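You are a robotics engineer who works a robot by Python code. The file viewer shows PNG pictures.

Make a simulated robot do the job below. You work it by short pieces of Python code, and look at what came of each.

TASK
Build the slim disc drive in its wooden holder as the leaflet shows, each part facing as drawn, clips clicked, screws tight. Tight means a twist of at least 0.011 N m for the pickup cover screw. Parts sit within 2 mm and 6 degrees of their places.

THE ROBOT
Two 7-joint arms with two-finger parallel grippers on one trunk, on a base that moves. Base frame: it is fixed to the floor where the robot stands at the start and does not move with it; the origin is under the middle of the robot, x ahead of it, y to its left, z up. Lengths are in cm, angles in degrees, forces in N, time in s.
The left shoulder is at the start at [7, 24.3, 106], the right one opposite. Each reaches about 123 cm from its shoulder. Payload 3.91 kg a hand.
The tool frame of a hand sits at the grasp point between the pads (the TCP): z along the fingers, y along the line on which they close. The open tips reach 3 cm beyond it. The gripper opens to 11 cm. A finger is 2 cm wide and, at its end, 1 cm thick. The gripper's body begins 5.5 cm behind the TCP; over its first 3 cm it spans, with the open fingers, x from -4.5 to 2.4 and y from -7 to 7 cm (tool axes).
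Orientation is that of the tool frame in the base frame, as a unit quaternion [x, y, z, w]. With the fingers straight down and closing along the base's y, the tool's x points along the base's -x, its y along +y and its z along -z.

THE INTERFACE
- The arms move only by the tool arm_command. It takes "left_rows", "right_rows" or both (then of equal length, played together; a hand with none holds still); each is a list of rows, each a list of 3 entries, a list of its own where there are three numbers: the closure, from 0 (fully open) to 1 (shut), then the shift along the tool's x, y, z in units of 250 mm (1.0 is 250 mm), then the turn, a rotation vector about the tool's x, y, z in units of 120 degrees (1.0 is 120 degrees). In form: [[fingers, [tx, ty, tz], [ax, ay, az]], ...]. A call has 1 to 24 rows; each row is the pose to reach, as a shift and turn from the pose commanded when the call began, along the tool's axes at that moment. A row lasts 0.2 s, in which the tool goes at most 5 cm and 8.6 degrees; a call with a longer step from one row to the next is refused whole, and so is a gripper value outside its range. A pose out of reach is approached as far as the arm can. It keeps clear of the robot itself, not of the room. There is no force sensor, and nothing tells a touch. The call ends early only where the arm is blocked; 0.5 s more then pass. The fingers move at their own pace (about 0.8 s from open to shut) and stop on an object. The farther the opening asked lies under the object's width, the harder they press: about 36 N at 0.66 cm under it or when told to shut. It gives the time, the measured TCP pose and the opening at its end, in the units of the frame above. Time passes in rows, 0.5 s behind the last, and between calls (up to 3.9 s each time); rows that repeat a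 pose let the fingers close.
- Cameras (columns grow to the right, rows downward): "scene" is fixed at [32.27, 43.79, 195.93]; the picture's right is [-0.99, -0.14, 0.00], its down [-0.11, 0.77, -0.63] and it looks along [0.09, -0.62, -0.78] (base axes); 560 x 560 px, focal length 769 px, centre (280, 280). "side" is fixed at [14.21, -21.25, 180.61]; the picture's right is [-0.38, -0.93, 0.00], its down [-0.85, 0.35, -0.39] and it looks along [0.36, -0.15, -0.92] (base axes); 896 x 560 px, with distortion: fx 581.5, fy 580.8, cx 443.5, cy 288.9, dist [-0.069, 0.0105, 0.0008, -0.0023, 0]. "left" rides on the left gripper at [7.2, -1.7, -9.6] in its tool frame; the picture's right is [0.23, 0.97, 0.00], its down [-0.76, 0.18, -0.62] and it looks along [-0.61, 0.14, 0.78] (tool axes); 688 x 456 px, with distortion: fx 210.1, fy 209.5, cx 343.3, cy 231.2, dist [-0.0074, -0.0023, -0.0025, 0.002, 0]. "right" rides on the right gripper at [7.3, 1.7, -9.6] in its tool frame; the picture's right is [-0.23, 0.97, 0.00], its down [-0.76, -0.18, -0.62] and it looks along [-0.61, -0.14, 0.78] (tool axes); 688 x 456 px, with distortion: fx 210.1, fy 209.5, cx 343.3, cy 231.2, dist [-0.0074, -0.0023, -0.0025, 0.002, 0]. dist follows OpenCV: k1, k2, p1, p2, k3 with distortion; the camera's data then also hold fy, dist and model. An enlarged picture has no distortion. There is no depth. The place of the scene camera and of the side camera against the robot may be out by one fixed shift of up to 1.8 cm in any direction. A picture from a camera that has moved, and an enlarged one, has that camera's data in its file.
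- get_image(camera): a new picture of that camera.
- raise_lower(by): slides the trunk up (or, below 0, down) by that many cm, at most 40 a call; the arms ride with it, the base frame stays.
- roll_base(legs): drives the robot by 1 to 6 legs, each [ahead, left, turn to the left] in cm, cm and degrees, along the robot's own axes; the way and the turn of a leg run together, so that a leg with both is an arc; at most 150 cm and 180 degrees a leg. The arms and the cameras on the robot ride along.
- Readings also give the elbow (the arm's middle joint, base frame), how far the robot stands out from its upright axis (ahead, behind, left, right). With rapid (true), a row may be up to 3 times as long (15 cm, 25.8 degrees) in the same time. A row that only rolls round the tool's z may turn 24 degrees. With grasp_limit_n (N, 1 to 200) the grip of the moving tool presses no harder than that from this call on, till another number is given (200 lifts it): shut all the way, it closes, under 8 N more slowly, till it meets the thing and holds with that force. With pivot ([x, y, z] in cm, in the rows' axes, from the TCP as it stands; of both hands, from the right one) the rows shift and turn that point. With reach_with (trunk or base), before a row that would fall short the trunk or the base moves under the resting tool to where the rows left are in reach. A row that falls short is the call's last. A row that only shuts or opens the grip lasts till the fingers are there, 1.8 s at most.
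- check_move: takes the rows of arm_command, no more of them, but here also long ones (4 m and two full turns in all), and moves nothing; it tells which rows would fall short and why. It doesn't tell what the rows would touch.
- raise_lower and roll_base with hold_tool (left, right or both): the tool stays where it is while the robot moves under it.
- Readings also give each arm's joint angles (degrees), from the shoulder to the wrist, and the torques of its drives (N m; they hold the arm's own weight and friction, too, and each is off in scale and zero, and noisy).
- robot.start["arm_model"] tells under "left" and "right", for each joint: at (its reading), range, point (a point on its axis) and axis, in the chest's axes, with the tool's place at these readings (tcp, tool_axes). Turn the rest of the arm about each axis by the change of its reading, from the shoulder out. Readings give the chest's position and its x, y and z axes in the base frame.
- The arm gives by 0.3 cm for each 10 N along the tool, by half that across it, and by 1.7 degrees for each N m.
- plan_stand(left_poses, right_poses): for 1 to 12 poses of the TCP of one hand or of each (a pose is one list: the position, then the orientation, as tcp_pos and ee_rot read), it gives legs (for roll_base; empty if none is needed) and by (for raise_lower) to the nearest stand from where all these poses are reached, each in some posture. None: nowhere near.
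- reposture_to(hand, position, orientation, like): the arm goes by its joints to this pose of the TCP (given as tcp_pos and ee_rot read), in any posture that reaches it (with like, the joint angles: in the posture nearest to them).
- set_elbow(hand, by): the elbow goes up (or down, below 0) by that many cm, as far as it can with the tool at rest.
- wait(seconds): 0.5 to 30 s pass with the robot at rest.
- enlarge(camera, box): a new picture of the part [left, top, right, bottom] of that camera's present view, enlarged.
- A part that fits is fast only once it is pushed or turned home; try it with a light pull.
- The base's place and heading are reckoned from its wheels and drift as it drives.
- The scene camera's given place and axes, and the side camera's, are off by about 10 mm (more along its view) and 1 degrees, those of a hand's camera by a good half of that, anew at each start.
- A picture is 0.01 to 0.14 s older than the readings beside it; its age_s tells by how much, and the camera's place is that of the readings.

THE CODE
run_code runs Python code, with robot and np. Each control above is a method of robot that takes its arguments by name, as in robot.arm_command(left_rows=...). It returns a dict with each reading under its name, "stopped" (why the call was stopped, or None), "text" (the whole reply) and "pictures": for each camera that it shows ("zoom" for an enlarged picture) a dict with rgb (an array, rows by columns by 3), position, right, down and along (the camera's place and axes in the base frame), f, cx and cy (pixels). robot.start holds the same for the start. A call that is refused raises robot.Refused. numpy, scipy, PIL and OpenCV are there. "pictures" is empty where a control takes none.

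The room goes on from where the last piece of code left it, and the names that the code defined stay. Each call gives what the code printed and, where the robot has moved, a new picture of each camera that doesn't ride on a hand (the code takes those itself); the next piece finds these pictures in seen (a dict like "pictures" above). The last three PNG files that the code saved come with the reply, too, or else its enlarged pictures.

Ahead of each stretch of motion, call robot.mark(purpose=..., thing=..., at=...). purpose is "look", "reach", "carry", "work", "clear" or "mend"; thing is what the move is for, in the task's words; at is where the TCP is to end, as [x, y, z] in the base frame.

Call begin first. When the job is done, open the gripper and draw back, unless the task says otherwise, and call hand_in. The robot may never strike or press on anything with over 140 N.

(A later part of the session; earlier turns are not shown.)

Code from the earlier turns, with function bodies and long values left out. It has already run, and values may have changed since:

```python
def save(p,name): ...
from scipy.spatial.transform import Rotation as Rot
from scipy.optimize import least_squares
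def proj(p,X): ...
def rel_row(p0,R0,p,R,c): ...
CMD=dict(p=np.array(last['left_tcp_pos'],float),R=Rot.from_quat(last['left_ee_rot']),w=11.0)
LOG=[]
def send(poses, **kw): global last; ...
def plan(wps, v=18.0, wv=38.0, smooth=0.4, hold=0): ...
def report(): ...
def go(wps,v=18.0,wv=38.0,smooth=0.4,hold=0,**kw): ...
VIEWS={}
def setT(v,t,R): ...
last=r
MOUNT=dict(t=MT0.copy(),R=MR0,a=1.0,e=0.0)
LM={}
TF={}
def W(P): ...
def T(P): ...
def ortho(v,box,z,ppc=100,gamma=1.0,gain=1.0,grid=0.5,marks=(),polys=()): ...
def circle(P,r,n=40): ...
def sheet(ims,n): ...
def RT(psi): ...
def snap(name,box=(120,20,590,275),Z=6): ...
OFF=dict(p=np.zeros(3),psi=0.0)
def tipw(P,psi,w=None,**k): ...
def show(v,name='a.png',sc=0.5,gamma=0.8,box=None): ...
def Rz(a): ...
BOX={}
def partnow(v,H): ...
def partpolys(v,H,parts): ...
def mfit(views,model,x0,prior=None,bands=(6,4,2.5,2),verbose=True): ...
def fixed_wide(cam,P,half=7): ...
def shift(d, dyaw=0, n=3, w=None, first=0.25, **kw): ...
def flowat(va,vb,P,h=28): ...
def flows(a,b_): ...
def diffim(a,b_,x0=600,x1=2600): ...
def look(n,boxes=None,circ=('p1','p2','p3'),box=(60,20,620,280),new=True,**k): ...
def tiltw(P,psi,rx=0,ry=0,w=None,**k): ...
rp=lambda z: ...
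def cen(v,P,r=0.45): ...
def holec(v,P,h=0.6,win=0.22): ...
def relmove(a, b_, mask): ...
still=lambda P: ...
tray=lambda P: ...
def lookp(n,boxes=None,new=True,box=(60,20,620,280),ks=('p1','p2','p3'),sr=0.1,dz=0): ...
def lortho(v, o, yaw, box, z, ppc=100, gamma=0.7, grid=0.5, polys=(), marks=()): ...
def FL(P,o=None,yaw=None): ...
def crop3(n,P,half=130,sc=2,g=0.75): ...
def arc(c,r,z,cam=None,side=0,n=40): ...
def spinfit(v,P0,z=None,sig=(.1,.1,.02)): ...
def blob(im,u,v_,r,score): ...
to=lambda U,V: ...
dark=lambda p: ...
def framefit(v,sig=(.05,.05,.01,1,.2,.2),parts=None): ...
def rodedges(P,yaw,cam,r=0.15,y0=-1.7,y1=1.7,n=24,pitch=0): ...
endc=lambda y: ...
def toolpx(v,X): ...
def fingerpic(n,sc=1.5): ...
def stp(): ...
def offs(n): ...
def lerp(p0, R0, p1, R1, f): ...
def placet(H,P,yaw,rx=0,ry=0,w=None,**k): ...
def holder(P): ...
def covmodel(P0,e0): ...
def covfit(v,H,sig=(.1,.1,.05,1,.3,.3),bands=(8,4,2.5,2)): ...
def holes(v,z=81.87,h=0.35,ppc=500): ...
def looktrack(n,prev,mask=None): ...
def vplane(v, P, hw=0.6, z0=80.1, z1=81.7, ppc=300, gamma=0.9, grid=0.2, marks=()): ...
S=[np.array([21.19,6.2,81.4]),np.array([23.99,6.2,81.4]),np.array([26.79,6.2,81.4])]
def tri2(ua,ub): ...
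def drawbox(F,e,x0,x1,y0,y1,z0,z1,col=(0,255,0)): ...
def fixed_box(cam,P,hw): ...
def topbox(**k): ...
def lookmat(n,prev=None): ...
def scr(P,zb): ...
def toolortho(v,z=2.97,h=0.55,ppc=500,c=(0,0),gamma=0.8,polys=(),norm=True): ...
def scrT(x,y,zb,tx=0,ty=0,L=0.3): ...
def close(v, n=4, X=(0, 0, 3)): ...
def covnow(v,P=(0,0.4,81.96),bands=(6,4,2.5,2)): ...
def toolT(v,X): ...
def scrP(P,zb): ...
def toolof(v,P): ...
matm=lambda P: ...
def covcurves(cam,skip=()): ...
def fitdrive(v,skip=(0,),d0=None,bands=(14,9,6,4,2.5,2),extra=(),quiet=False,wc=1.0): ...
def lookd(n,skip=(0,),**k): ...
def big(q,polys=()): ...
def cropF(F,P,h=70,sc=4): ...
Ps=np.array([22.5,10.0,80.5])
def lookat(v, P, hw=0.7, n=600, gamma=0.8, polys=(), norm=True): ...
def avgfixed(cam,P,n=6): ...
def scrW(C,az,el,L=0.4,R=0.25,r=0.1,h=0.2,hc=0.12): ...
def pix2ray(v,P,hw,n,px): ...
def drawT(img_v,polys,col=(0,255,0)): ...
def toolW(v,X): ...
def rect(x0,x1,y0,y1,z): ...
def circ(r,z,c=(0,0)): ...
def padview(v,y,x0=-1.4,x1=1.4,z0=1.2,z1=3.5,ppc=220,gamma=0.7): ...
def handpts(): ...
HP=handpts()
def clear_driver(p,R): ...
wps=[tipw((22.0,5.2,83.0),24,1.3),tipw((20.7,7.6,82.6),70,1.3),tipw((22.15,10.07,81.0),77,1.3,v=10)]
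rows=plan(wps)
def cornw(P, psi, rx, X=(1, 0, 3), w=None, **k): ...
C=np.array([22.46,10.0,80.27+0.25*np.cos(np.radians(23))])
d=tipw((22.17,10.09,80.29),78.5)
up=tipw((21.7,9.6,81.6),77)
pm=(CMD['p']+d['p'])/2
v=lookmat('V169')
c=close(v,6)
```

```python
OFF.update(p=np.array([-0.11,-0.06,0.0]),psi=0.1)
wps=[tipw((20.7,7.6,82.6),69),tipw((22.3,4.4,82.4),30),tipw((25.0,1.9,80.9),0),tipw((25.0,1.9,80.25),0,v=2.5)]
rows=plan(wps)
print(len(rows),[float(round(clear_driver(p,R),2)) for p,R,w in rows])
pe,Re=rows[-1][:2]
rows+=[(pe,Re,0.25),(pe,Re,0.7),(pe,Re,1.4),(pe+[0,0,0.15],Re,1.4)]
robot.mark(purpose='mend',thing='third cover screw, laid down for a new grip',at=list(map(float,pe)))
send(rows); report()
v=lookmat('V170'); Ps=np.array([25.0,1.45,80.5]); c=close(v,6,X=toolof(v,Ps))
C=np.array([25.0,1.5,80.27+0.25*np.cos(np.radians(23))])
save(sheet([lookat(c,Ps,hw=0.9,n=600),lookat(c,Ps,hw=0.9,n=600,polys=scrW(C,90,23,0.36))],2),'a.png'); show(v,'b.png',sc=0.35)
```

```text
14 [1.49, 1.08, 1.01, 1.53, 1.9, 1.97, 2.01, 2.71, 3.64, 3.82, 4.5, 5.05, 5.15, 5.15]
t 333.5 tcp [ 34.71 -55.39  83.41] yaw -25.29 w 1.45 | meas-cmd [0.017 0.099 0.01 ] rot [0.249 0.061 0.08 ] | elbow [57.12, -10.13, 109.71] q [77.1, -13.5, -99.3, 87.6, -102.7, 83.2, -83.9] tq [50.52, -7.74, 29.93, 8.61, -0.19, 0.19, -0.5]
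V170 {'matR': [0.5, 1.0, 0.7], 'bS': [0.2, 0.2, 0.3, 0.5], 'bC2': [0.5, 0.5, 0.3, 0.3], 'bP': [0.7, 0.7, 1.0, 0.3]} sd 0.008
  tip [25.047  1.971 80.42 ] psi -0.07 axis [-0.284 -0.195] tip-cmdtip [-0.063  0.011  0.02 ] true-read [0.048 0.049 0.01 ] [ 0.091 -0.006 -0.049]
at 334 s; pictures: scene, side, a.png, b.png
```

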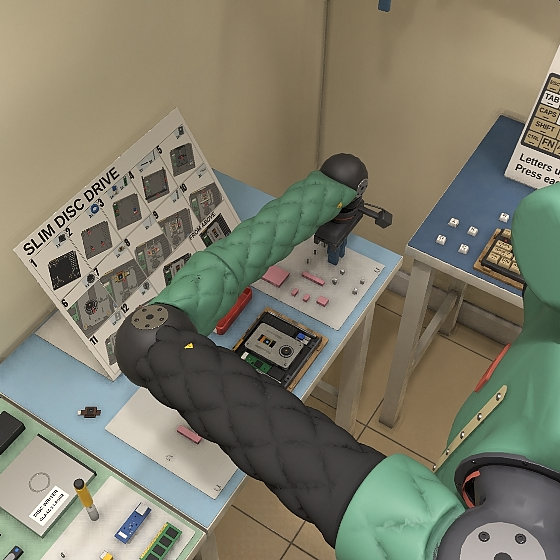

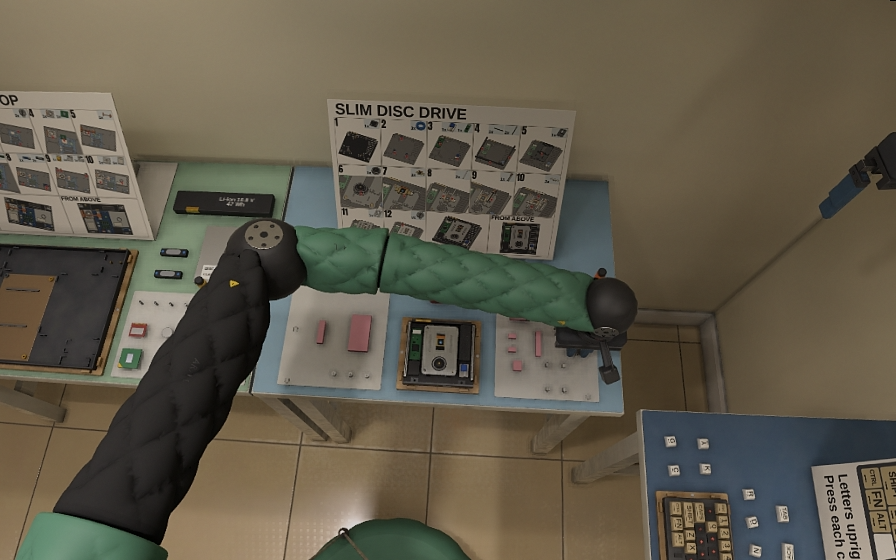

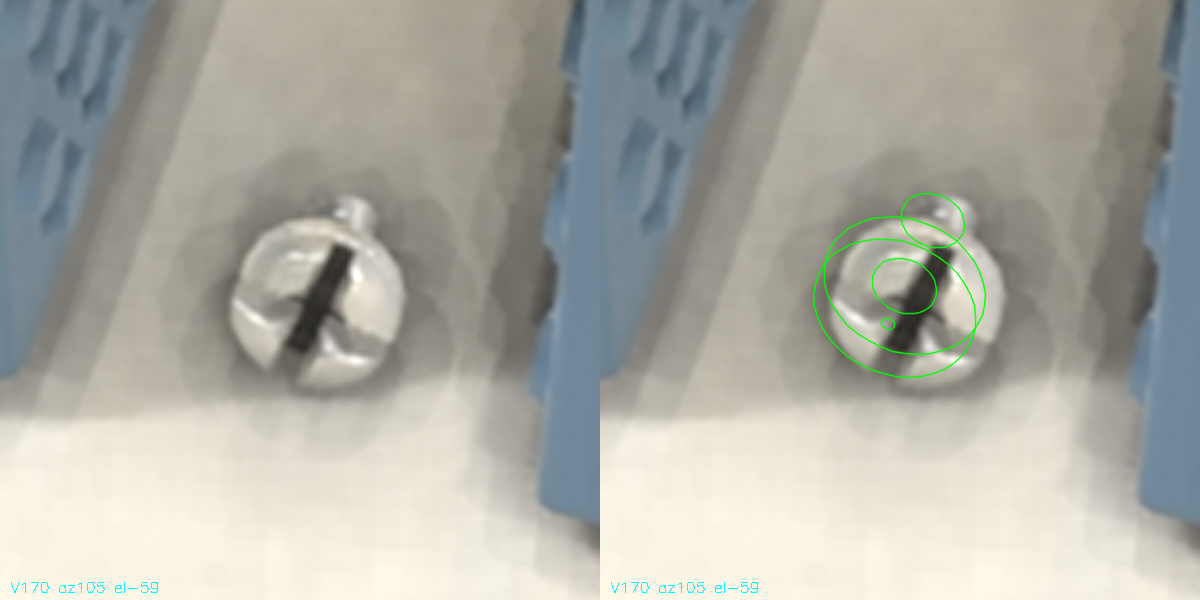

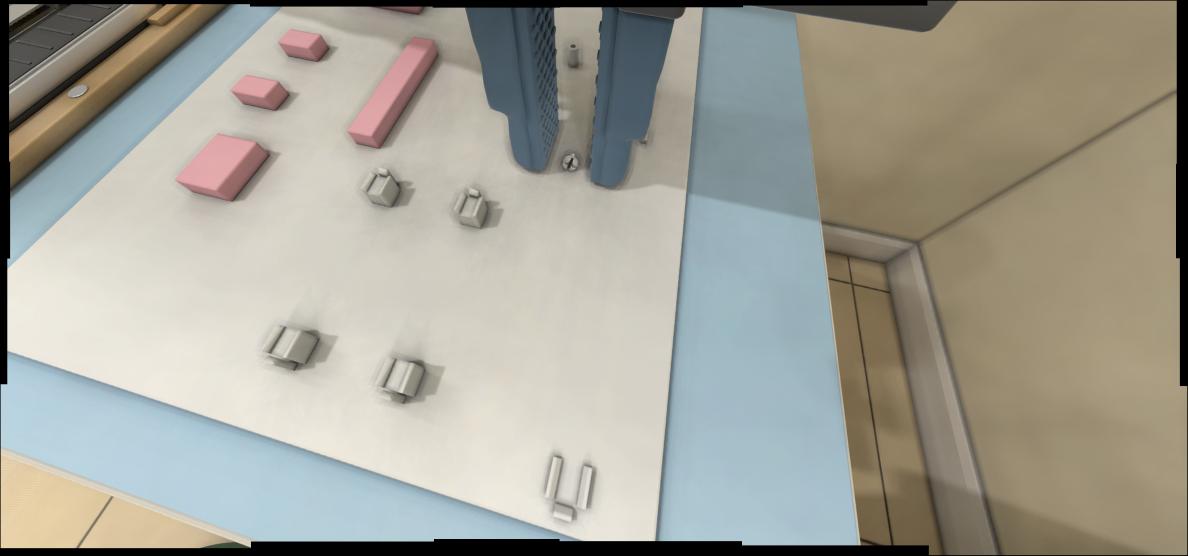

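```python
C3=np.array([25.06,1.49,80.5])
OFF.update(p=np.array([-0.08,-0.02,0.01]),psi=0.0)
wps=[cornw((25.06,0.97+0.53*a/60,80.45+0.35*min(1,a/20)),0,a) for a in (10,20,30,40,50,60)]
rows=plan(wps,wv=34)
print(len(rows),[np.round(T(p+R.apply([1,0,3])),2).tolist() for p,R,w in rows])
robot.mark(purpose='mend',thing='third cover screw, new grip along its axis',at=list(map(float,rows[-1][0])))
send(rows); report()
v=snap('V171',(20,0,670,300)); show(v,'a.png',sc=0.4)
print('corner by readings',toolT(v,(1,0,3)),'cam',T(v['position']))
```

```text
11 [[25.11, 0.98, 80.43], [25.13, 1.03, 80.53], [25.14, 1.1, 80.66], [25.14, 1.17, 80.74], [25.14, 1.23, 80.77], [25.14, 1.29, 80.78], [25.14, 1.35, 80.77], [25.14, 1.41, 80.78], [25.14, 1.47, 80.78], [25.14, 1.51, 80.78], [25.14, 1.52, 80.79]]
t 336.1 tcp [ 32.36 -54.28  83.45] yaw -25.16 w 1.45 | meas-cmd [-0.026  0.153  0.294] rot [-0.11   0.171  0.117] | elbow [51.99, -17.4, 114.55] q [83.0, -23.1, -118.4, 99.3, -151.8, 100.7, -53.6] tq [43.78, -4.06, 27.08, 6.05, -1.08, 0.84, -0.31]
corner by readings [25.016  1.427 81.08 ] cam [ 26.903 -12.748  81.523]
at 336 s; pictures: scene, side, a.png
```

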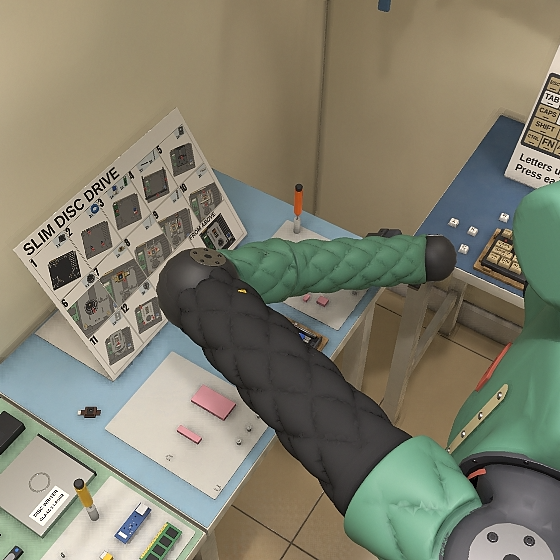

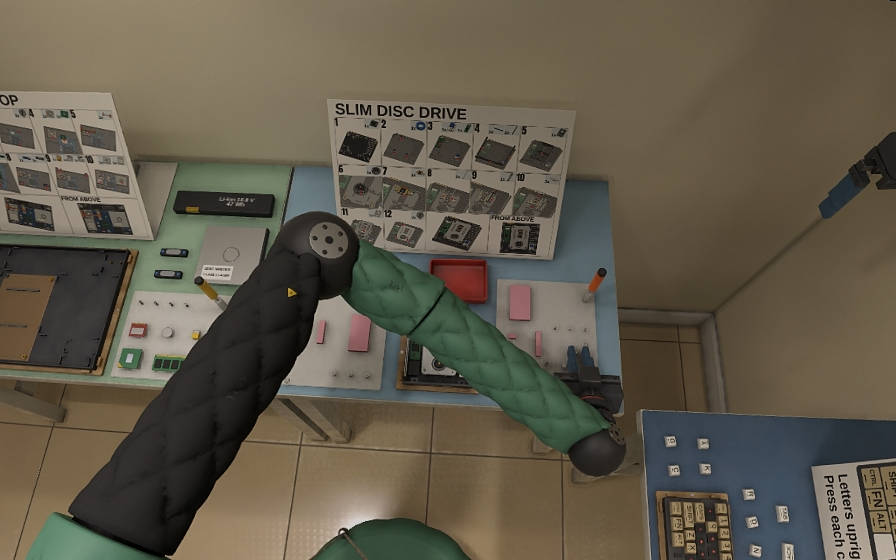

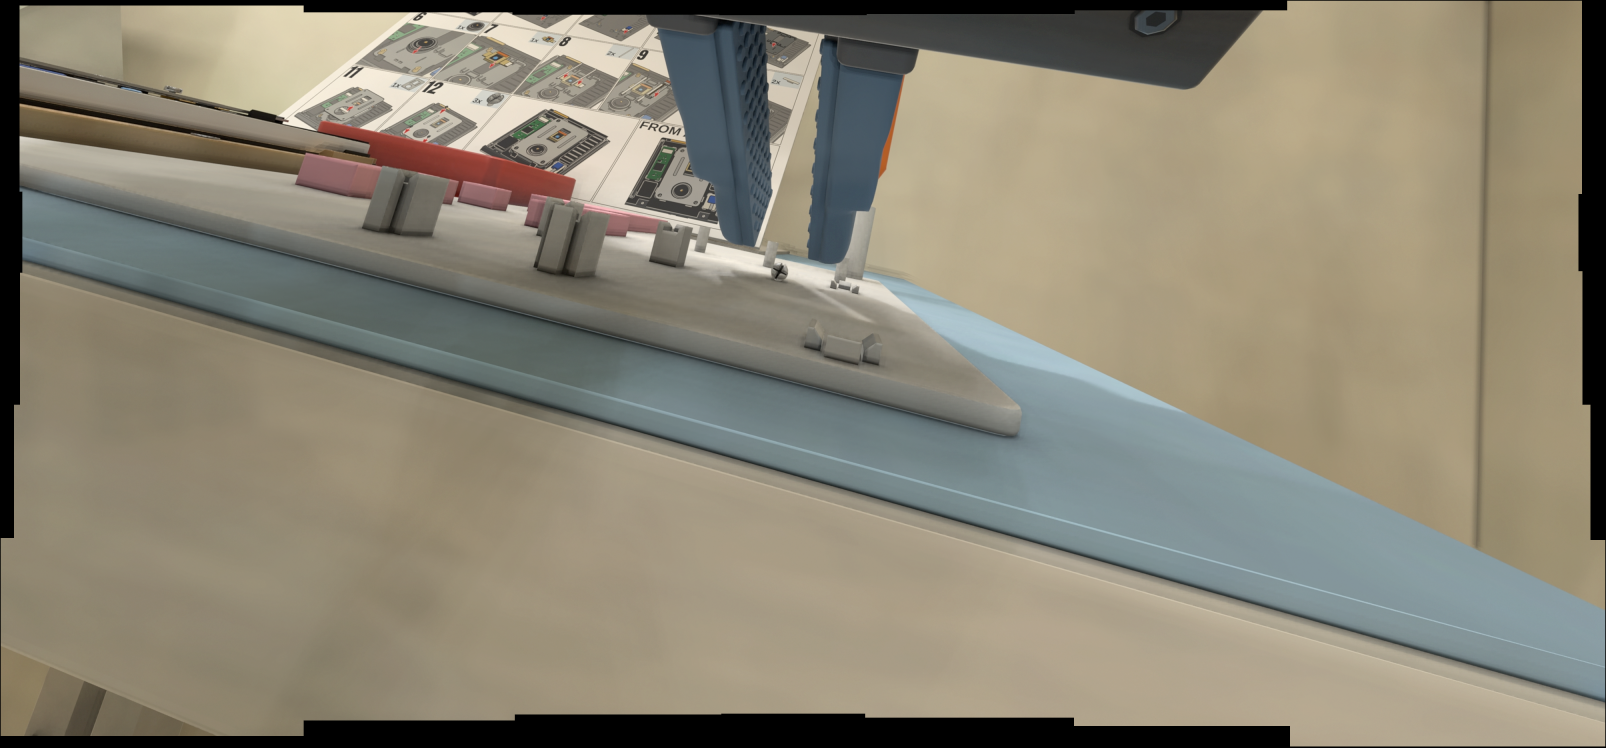

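```python
def fingerT(v,w):
    out=[]
    for s in (1,-1):
        for y in (w/2+0.05,):
            out.append(T(v['tp']+v['tR'].apply(np.array([[1,s*y,1.5],[1,s*y,3],[-1,s*y,3],[-1,s*y,1.5]]))))
        out.append(T(v['tp']+v['tR'].apply(np.array([[-1,s*(w/2+0.05),3],[-1,s*(w/2+1.0),3],[-1,s*(w/2+1.0),1.5],[-1,s*(w/2+.05),1.5]]))))
    return out
fb=avgfixed('side',(25,1.5,81),8)
pls=scrW(C3,91,23,0.36)+fingerT(v,1.45)
o1=ortho(fb,(22.9,-0.3,27.9,3.7),81,ppc=150,gamma=0.7,grid=0.5); o2=ortho(fb,(22.9,-0.3,27.9,3.7),81,ppc=150,gamma=0.7,grid=0.5,polys=pls)
save(sheet([o1,o2],2),'a.png')
c=close(v,6,X=toolof(v,C3))
save(sheet([lookat(c,C3+[0,0,0.3],hw=1.6,n=700),lookat(c,C3+[0,0,0.3],hw=1.6,n=700,polys=pls+[circle([24.05,6.2,81.275],0.22),circle([26.79,6.19,81.275],0.22)])],2),'b.png')
z=robot.enlarge(camera='right',box=[440,20,555,96])['pictures']['zoom']; save((255*(z['rgb']/255.)**0.7).astype(np.uint8),'c.png')
print({k:BOX[k] for k in ('matR',)}); print(LM.keys())
```

```text
code274:9: RuntimeWarning: invalid value encountered in power
  o=np.clip(255*(o/255.)**gamma,0,255).astype(np.uint8).copy()
code274:9: RuntimeWarning: invalid value encountered in cast
  o=np.clip(255*(o/255.)**gamma,0,255).astype(np.uint8).copy()
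{'matR': {'c': [np.float64(19.579753109655318), np.float64(4.39997082725805)], 'yaw': np.float64(0.021345237517808494), 'w': np.float64(18.751821734228873), 'l': np.float64(23.211395881366403), 'z': np.float64(80.27831811771966), 't': 0, 'm': 0.6, 'n': 30, 'sides': 'LRF'}}
dict_keys(['bh1', 'bh2', 'cap', 'cc', 'ch1', 'ch2', 'ch3', 'd1', 'd2', 'd3', 'fh1', 'fh2', 'fh3', 'p1', 'p2', 'p3', 's1', 's2', 's3', 'sp', 'wl', 'wr', 'r1', 'r2', 'r3'])
at 336 s; pictures: a.png, b.png, c.png
```

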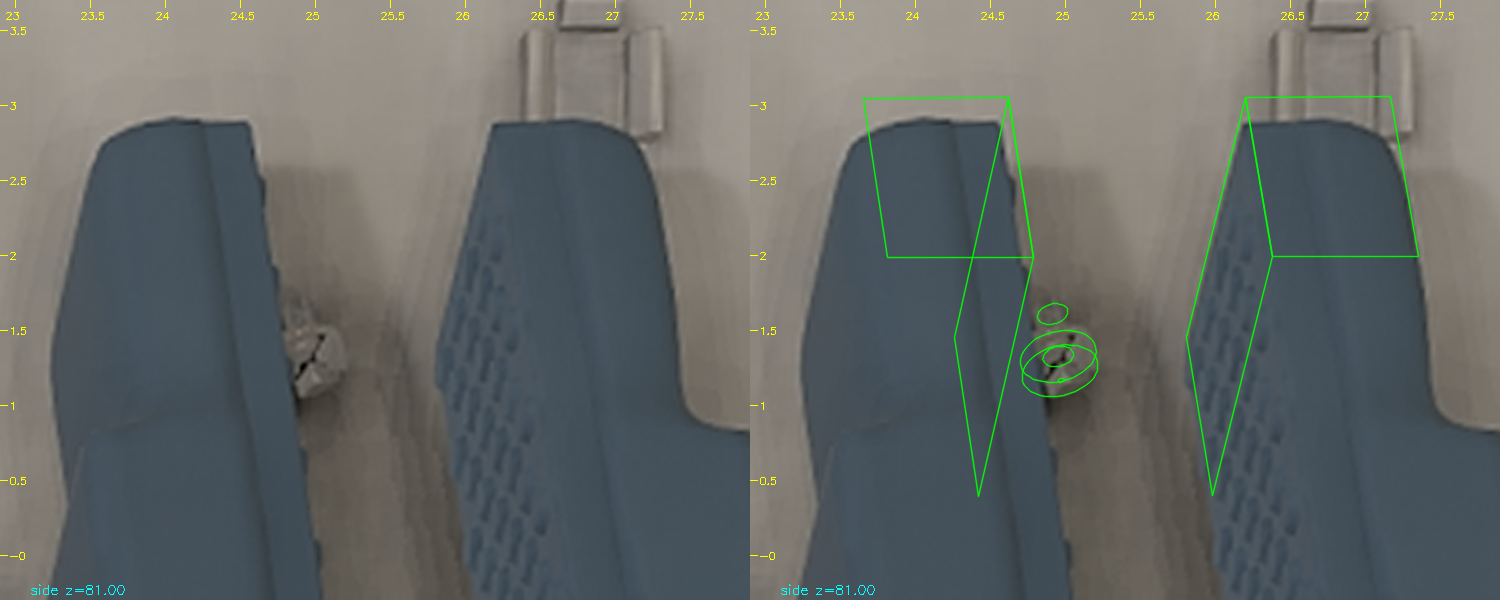

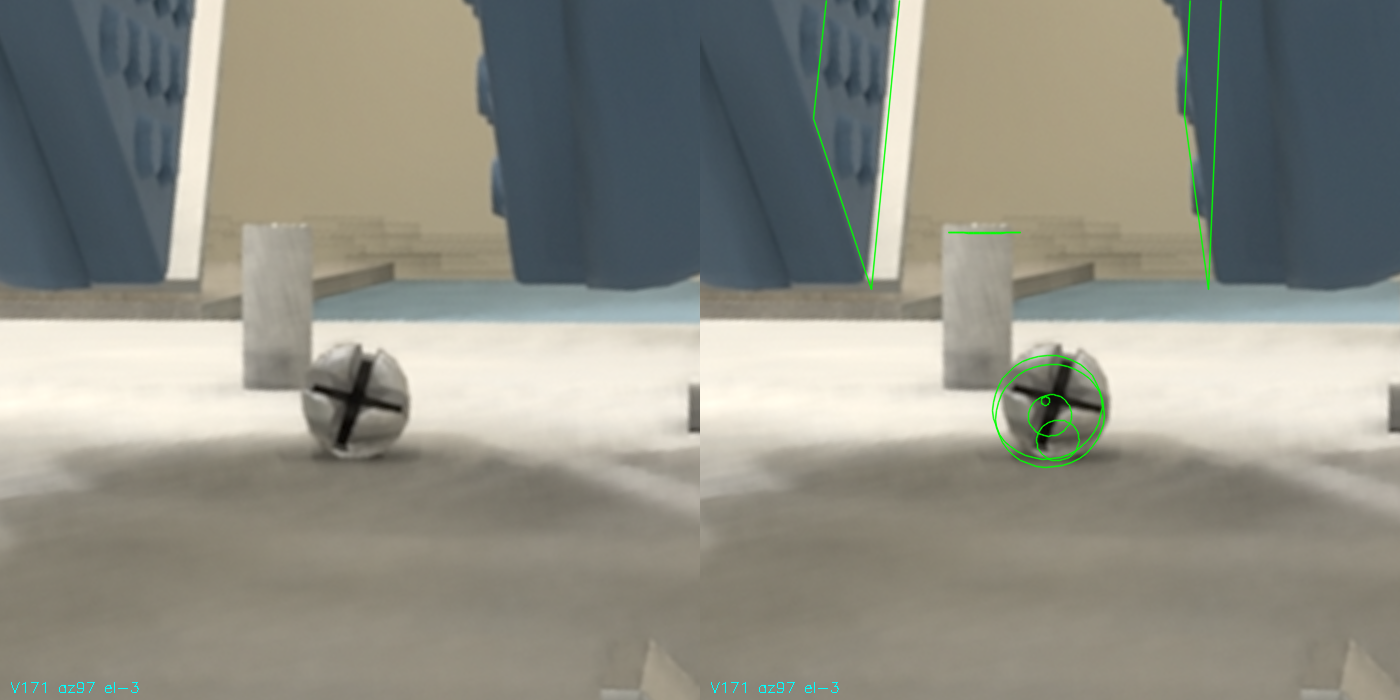

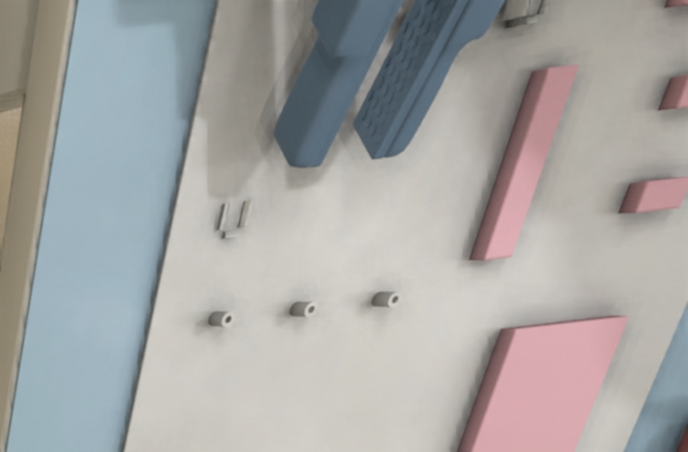

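```python
def boxwire(b):
    c=np.array(b['c']); R=Rot.from_euler('z',b['yaw'],degrees=True); out=[]
    q=np.array([[-1,-1,0],[1,-1,0],[1,1,0],[-1,1,0]])*[b['w']/2,b['l']/2,0]; q=R.apply(q)+[c[0],c[1],b['z']]
    lo=q-[0,0,b['t'] or 0.27]
    return [q,lo]+[np.array([q[i],lo[i]]) for i in range(4)]
pl=sum([boxwire(BOX[k]) for k in ('bS','bC2','bP','matR')],[])
V0=VIEWS['V170']; V1=VIEWS['V171']
pts=[(14.19,-1.4,80.7),(19.65,-5.4,80.7),(22.65,-5.4,80.7),(22.65,-0.9,80.7),(27,-6.5,80.4),(28.7,-7,80.2)]
save(sheet([lookat(V1,P,hw=1.3 if i==0 else 0.9,n=520,polys=pl if i in(0,5) else ()) for i,P in enumerate(pts)],3),'a.png')
save(sheet([lookat(V0,P,hw=1.3 if i==0 else 0.9,n=520,polys=pl if i in(0,5) else ()) for i,P in enumerate(pts)],3),'b.png')
```

```text
at 336 s; pictures: a.png, b.png
```

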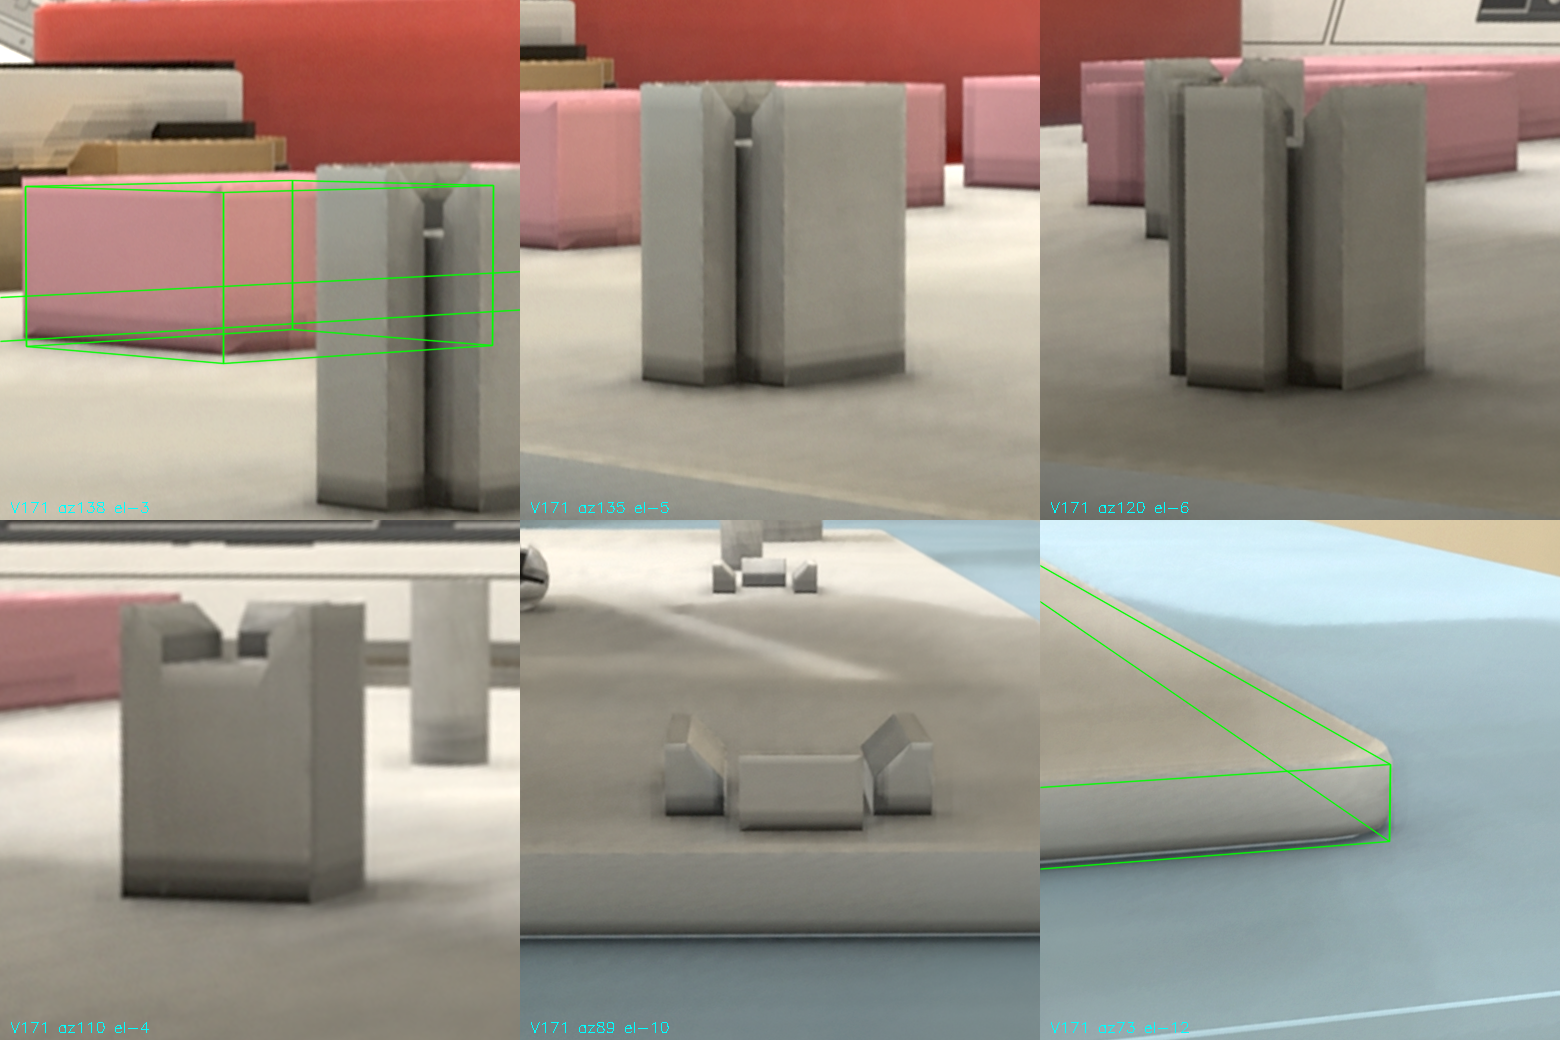

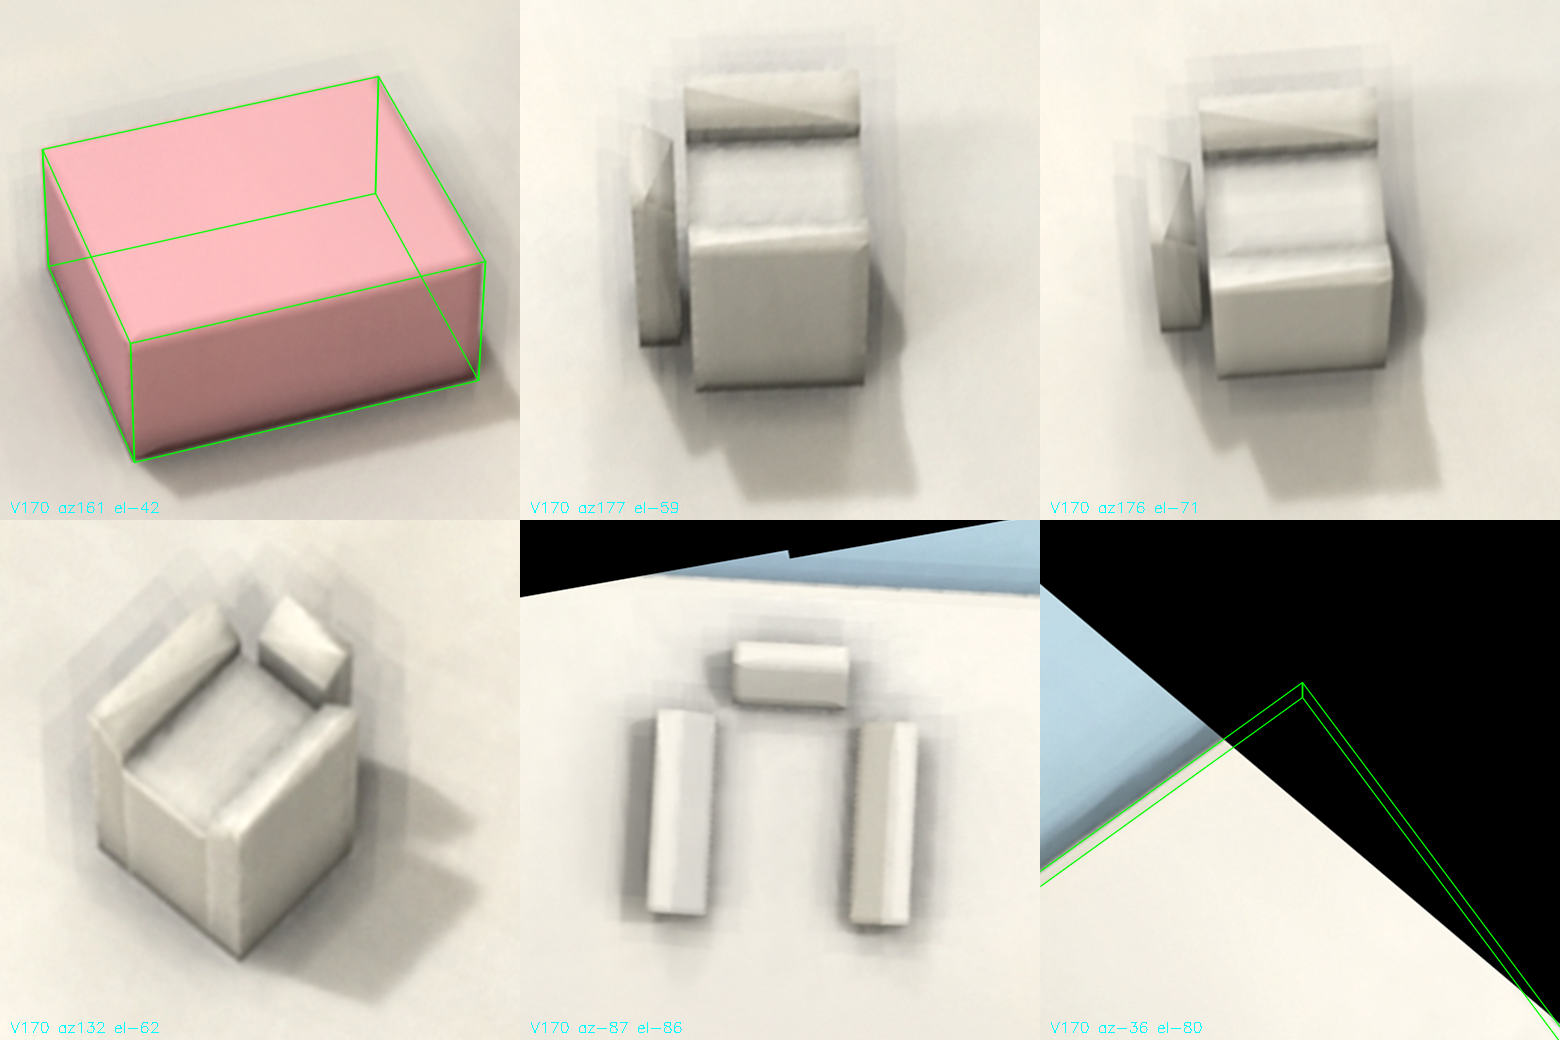

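```python
def tilept(v,P,hw,n,px):
    ab,u,w,d=pix2ray(v,P,hw,n,px); return np.array(P,float)+ab[0]*u+ab[1]*w
def onz(v,Q,z): c=T(v['position']); return c+(Q-c)*(z-c[2])/(Q[2]-c[2])
V1.update(position=V1['tcp']+V1['R'].apply(MOUNT['t'])); setT(V1,V1['position'],V1['R']*MOUNT['R'])
hw=lambda i:1.3 if i==0 else 0.9
cor=[(1,(176,391),(264,386),80.27),(1,(344,385),(385,373),80.27),(2,(178,379),(304,389),80.27),(2,(345,367),(385,372),80.27),
     (3,(97,327),(122,377),80.27),(3,(241,440),(310,382),80.27),(3,(352,330),(364,364),80.27),(0,(49,266),(24,337),80.27),(0,(135,461),(222,354),80.27),
     (4,(137,190),(413,222),80.49),(4,(397,202),(145,223),80.49)]
GP=[onz(V0,tilept(V0,pts[i],hw(i),520,a),z) for i,a,b_,z in cor]; GU=[proj(V1,W(tilept(V1,pts[i],hw(i),520,b_))) for i,a,b_,z in cor]
GP.append(np.array([24.05+0.03,6.2-0.22,80.27])); GU.append(proj(V1,W(tilept(V1,pts[3],0.9,520,(450,244)))))
GP.append(C3+[0,-0.07,0.03]); GU.append(proj(V1,W(tilept(V1,C3+[0,0,0.3],3.2/2,700,(356,401)))))
GP=np.array(GP); GU=np.array(GU).reshape(-1,2); print(GP)
def ppnp(v,GP,GU,sr=0.3):
    def f(d):
        R=Rot.from_rotvec(np.radians(d[3:]))*v['R']; p=v['tcp']+d[:3]; setT(v,p+R.apply(MOUNT['t']),R*MOUNT['R']); v['tp'],v['tR']=p,R
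        return np.r_[((proj(v,W(GP))-GU)/1.5).ravel(),d[:3]/0.2,d[3:]/sr]
    s=least_squares(f,np.zeros(6),loss='soft_l1'); r=f(s.x); sd=np.sqrt(np.diag(np.linalg.inv(s.jac.T@s.jac)))
    print('res',np.round(r[:-6].reshape(-1,2)*1.5,1).tolist()); print('true-read',TF['R'].inv().apply(s.x[:3]),s.x[3:],'sd',sd[:3]); print('corner',toolT(v,(1,0,3)),'axis',TF['R'].inv().apply(v['tR'].apply([0,0,1])),'yaxis',TF['R'].inv().apply(v['tR'].apply([0,1,0])))
ppnp(V1,GP,GU)
print('cmd corner',T(CMD['p']+CMD['R'].apply([1,0,3])))
save(ortho(fb,(22.9,-0.3,27.9,3.7),81,ppc=190,gamma=0.7,grid=0.5,polys=scrW(C3,91,23,0.36)+fingerT(V1,1.45)),'a.png')
```

```text
[[19.919 -5.706 80.27 ]
 [19.921 -5.114 80.27 ]
 [22.926 -5.711 80.27 ]
 [22.925 -5.116 80.27 ]
 [22.248 -1.318 80.27 ]
 [22.927 -1.307 80.27 ]
 [22.933 -0.723 80.27 ]
 [13.439 -2.296 80.27 ]
 [14.934 -2.294 80.27 ]
 [27.434 -6.712 80.49 ]
 [26.537 -6.718 80.49 ]
 [24.08   5.98  80.27 ]
 [25.06   1.42  80.53 ]]
res [[-0.4, 0.1], [0.2, 1.2], [-0.4, 1.8], [-1.1, 4.4], [0.9, 0.9], [0.1, 0.4], [-0.0, -0.5], [0.9, -1.5], [-0.0, -1.3], [0.5, -1.2], [0.2, -1.8], [-173.8, -38.9], [0.3, 2.2]]
true-read [-0.034 -0.013 -0.061] [ 0.132 -0.033 -0.347] sd [0.014 0.006 0.01 ]
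corner [24.989  1.413 81.018] axis [ 0.004  0.865 -0.502] yaxis [-1.     0.004 -0.001]
cmd corner [25.14  1.52 80.79]
at 336 s; pictures: a.png
```

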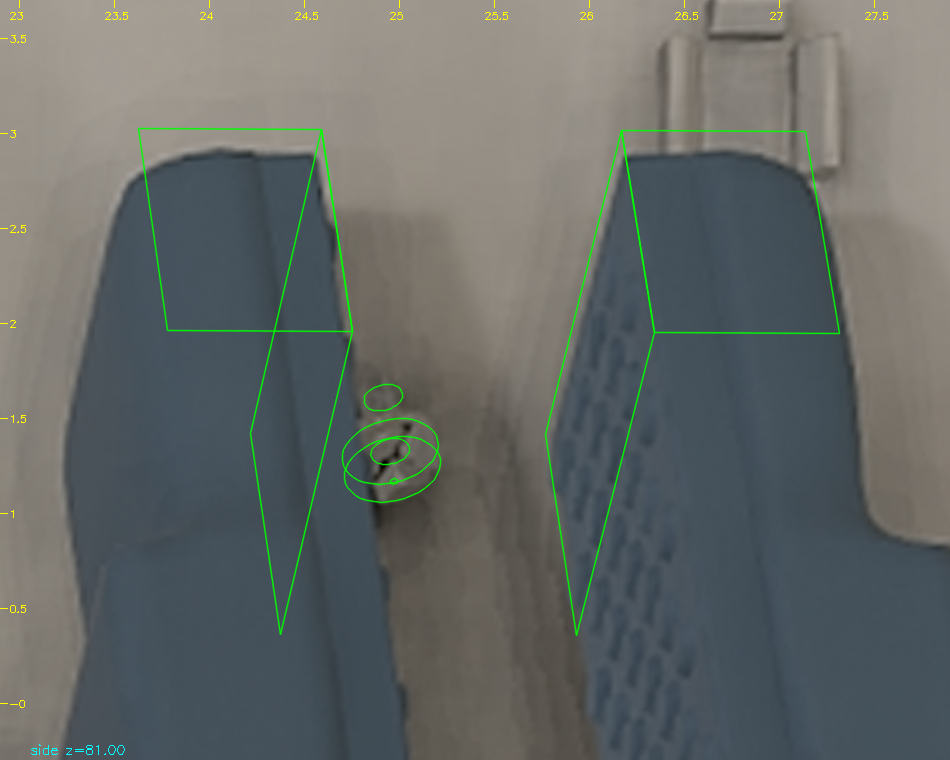

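```python
zs=[robot.enlarge(camera='right',box=[440,10,555,86])['pictures']['zoom'] for i in range(8)]
rz=dict(zs[0]); rz['rgb']=np.mean([z['rgb'] for z in zs],0).astype(np.float32); rz['name']='right'
for k in ('position','right','down','along'): rz[k]=np.array(rz[k],float)
R0_=Rot.from_matrix(np.c_[rz['right'],rz['down'],rz['along']]); setT(rz,rz['position'],R0_)
st=[circle([x,6.2,81.275],0.22) for x in (21.3,24.05,26.79)]
save(ortho(rz,(16.5,-1.5,29.5,7.5),81.275,ppc=100,gamma=0.7,grid=0.5,polys=st+fingerT(V1,1.45)+boxwire(BOX['bS'])),'a.png')
print([ (k,np.round(LM[k],2)) for k in LM][:3]); print(S)
```

```text
[('bh1', array([ 65.31, -17.6 ,  81.09])), ('bh2', array([ 61.49, -24.95,  81.06])), ('cap', array([ 43.14, -61.16,  93.45]))]
[array([21.19,  6.2 , 81.4 ]), array([23.99,  6.2 , 81.4 ]), array([26.79,  6.2 , 81.4 ])]
at 336 s; pictures: a.png
```

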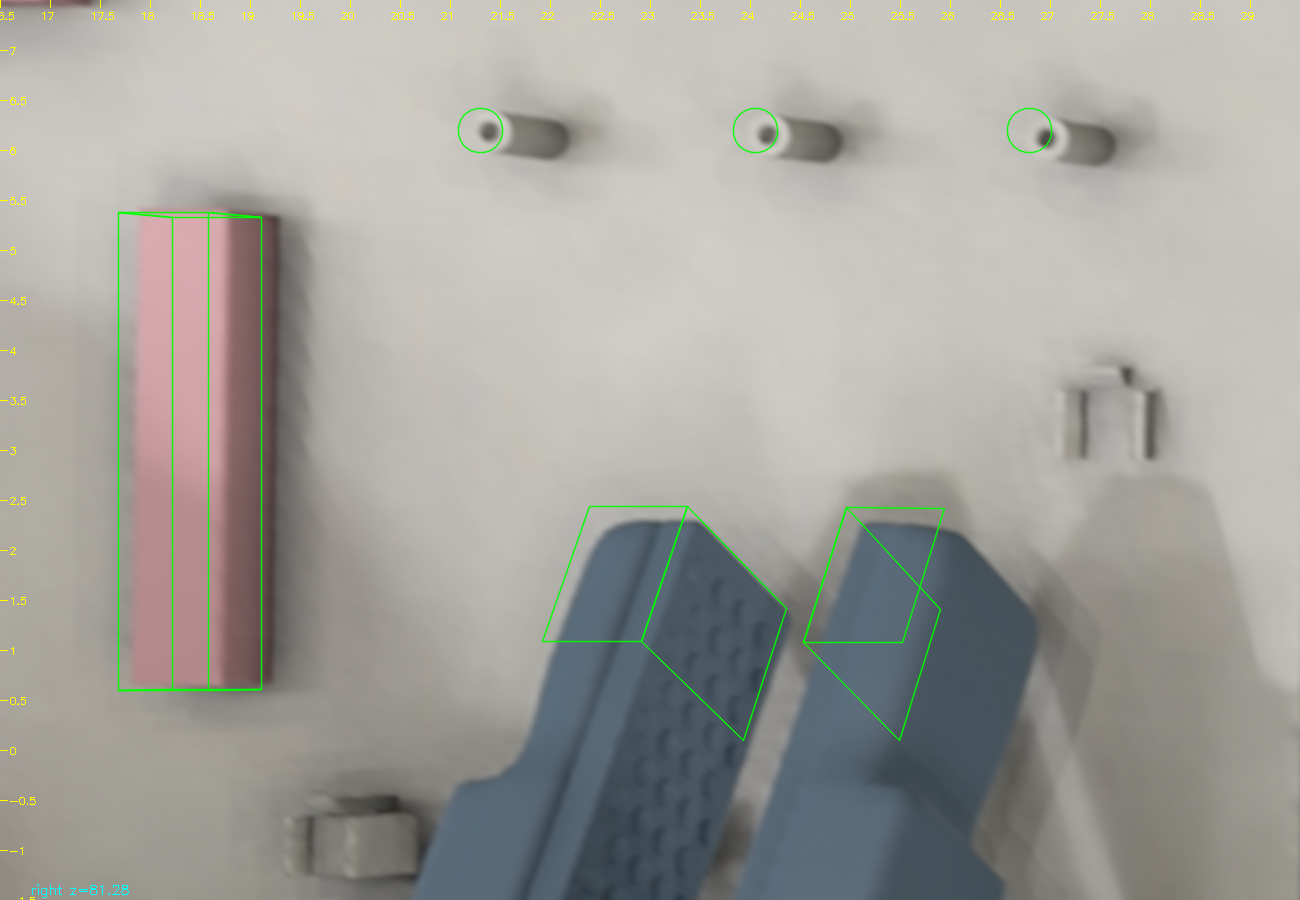

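```python
print(last['t'], CMD['w'], len(LOG))
CA=np.array([1.05,-0.02,2.895])
OFF.update(p=np.array([-0.135,-0.10,0.215]),psi=-0.2)
m=cornw((25.06,1.47,80.6),0,64,X=CA); d=cornw((25.06,1.505,80.21),0,65,X=CA); up=cornw((25.06,1.3,81.7),0,60,X=CA)
robot.mark(purpose='mend',thing='third cover screw, new grip along its axis',at=list(map(float,d['p'])))
send([(m['p'],m['R'],1.4),(d['p'],d['R'],1.0),(d['p'],d['R'],1.0),(d['p'],d['R'],0.62),(d['p'],d['R'],0.25),(d['p'],d['R'],0.25),(d['p'],d['R'],0.25),(d['p']+[0,0,0.5],d['R'],0.25),(up['p'],up['R'],0.25)]); report()
v=snap('V172',(20,0,670,300)); c=close(v,6,X=(0.85,0,2.8))
save(toolortho(c,z=2.7,h=0.7,c=(0.85,0),ppc=450),'a.png')
```

```text
336.1 1.4 204
t 339.3 tcp [ 32.32 -54.36  84.04] yaw -25.26 w 0.31 | meas-cmd [-0.044  0.109  0.198] rot [-0.088  0.006 -0.189] | elbow [52.67, -16.12, 112.21] q [80.7, -21.7, -116.1, 99.6, -154.5, 102.7, -56.8] tq [43.97, -4.4, 28.28, 7.59, -1.01, 0.93, -0.56]
at 339 s; pictures: scene, side, a.png
```

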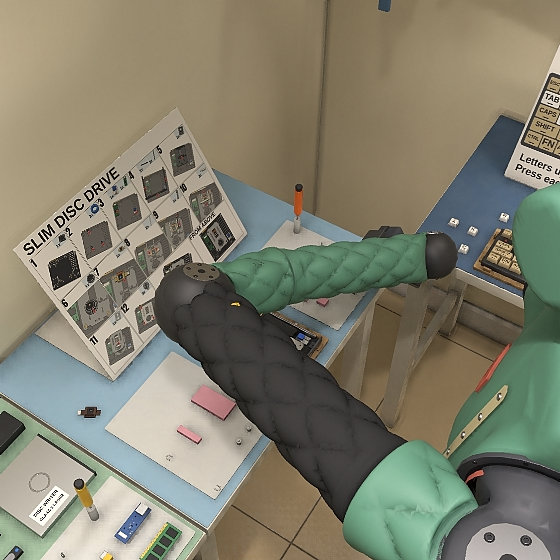

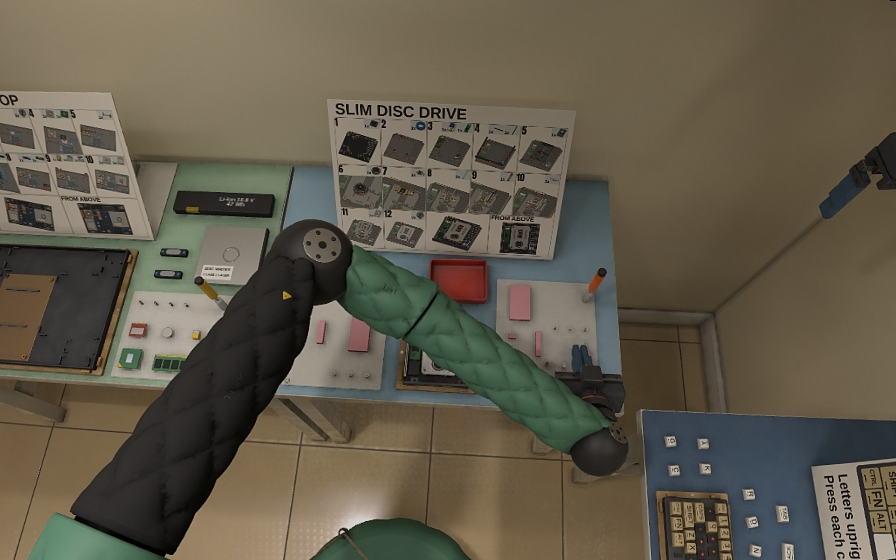

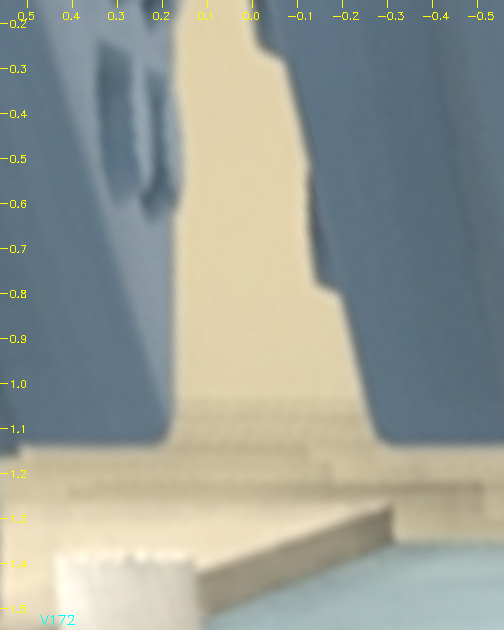

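```python
show(v,'a.png',sc=0.4)
fb=avgfixed('side',(25,1.5,81),6)
zs=[robot.enlarge(camera='right',box=[440,10,555,86])['pictures']['zoom'] for i in range(6)]
rz=dict(zs[0]); rz['rgb']=np.mean([z['rgb'] for z in zs],0).astype(np.float32); rz['name']='right'
save(sheet([ortho(fb,(22,-1,29,6),80.5,ppc=100,gamma=0.7,grid=0.5,polys=scrW(C3,91,23,0.36)),ortho(rz,(22,-1,29,6),80.5,ppc=100,gamma=0.7,grid=0.5)],2),'b.png')
c=close(v,6,X=toolof(v,C3)); save(lookat(c,C3+[0,0,0.3],hw=1.6,n=700,polys=scrW(C3,91,23,0.36)),'c.png')
```

```text
at 339 s; pictures: a.png, b.png, c.png
```

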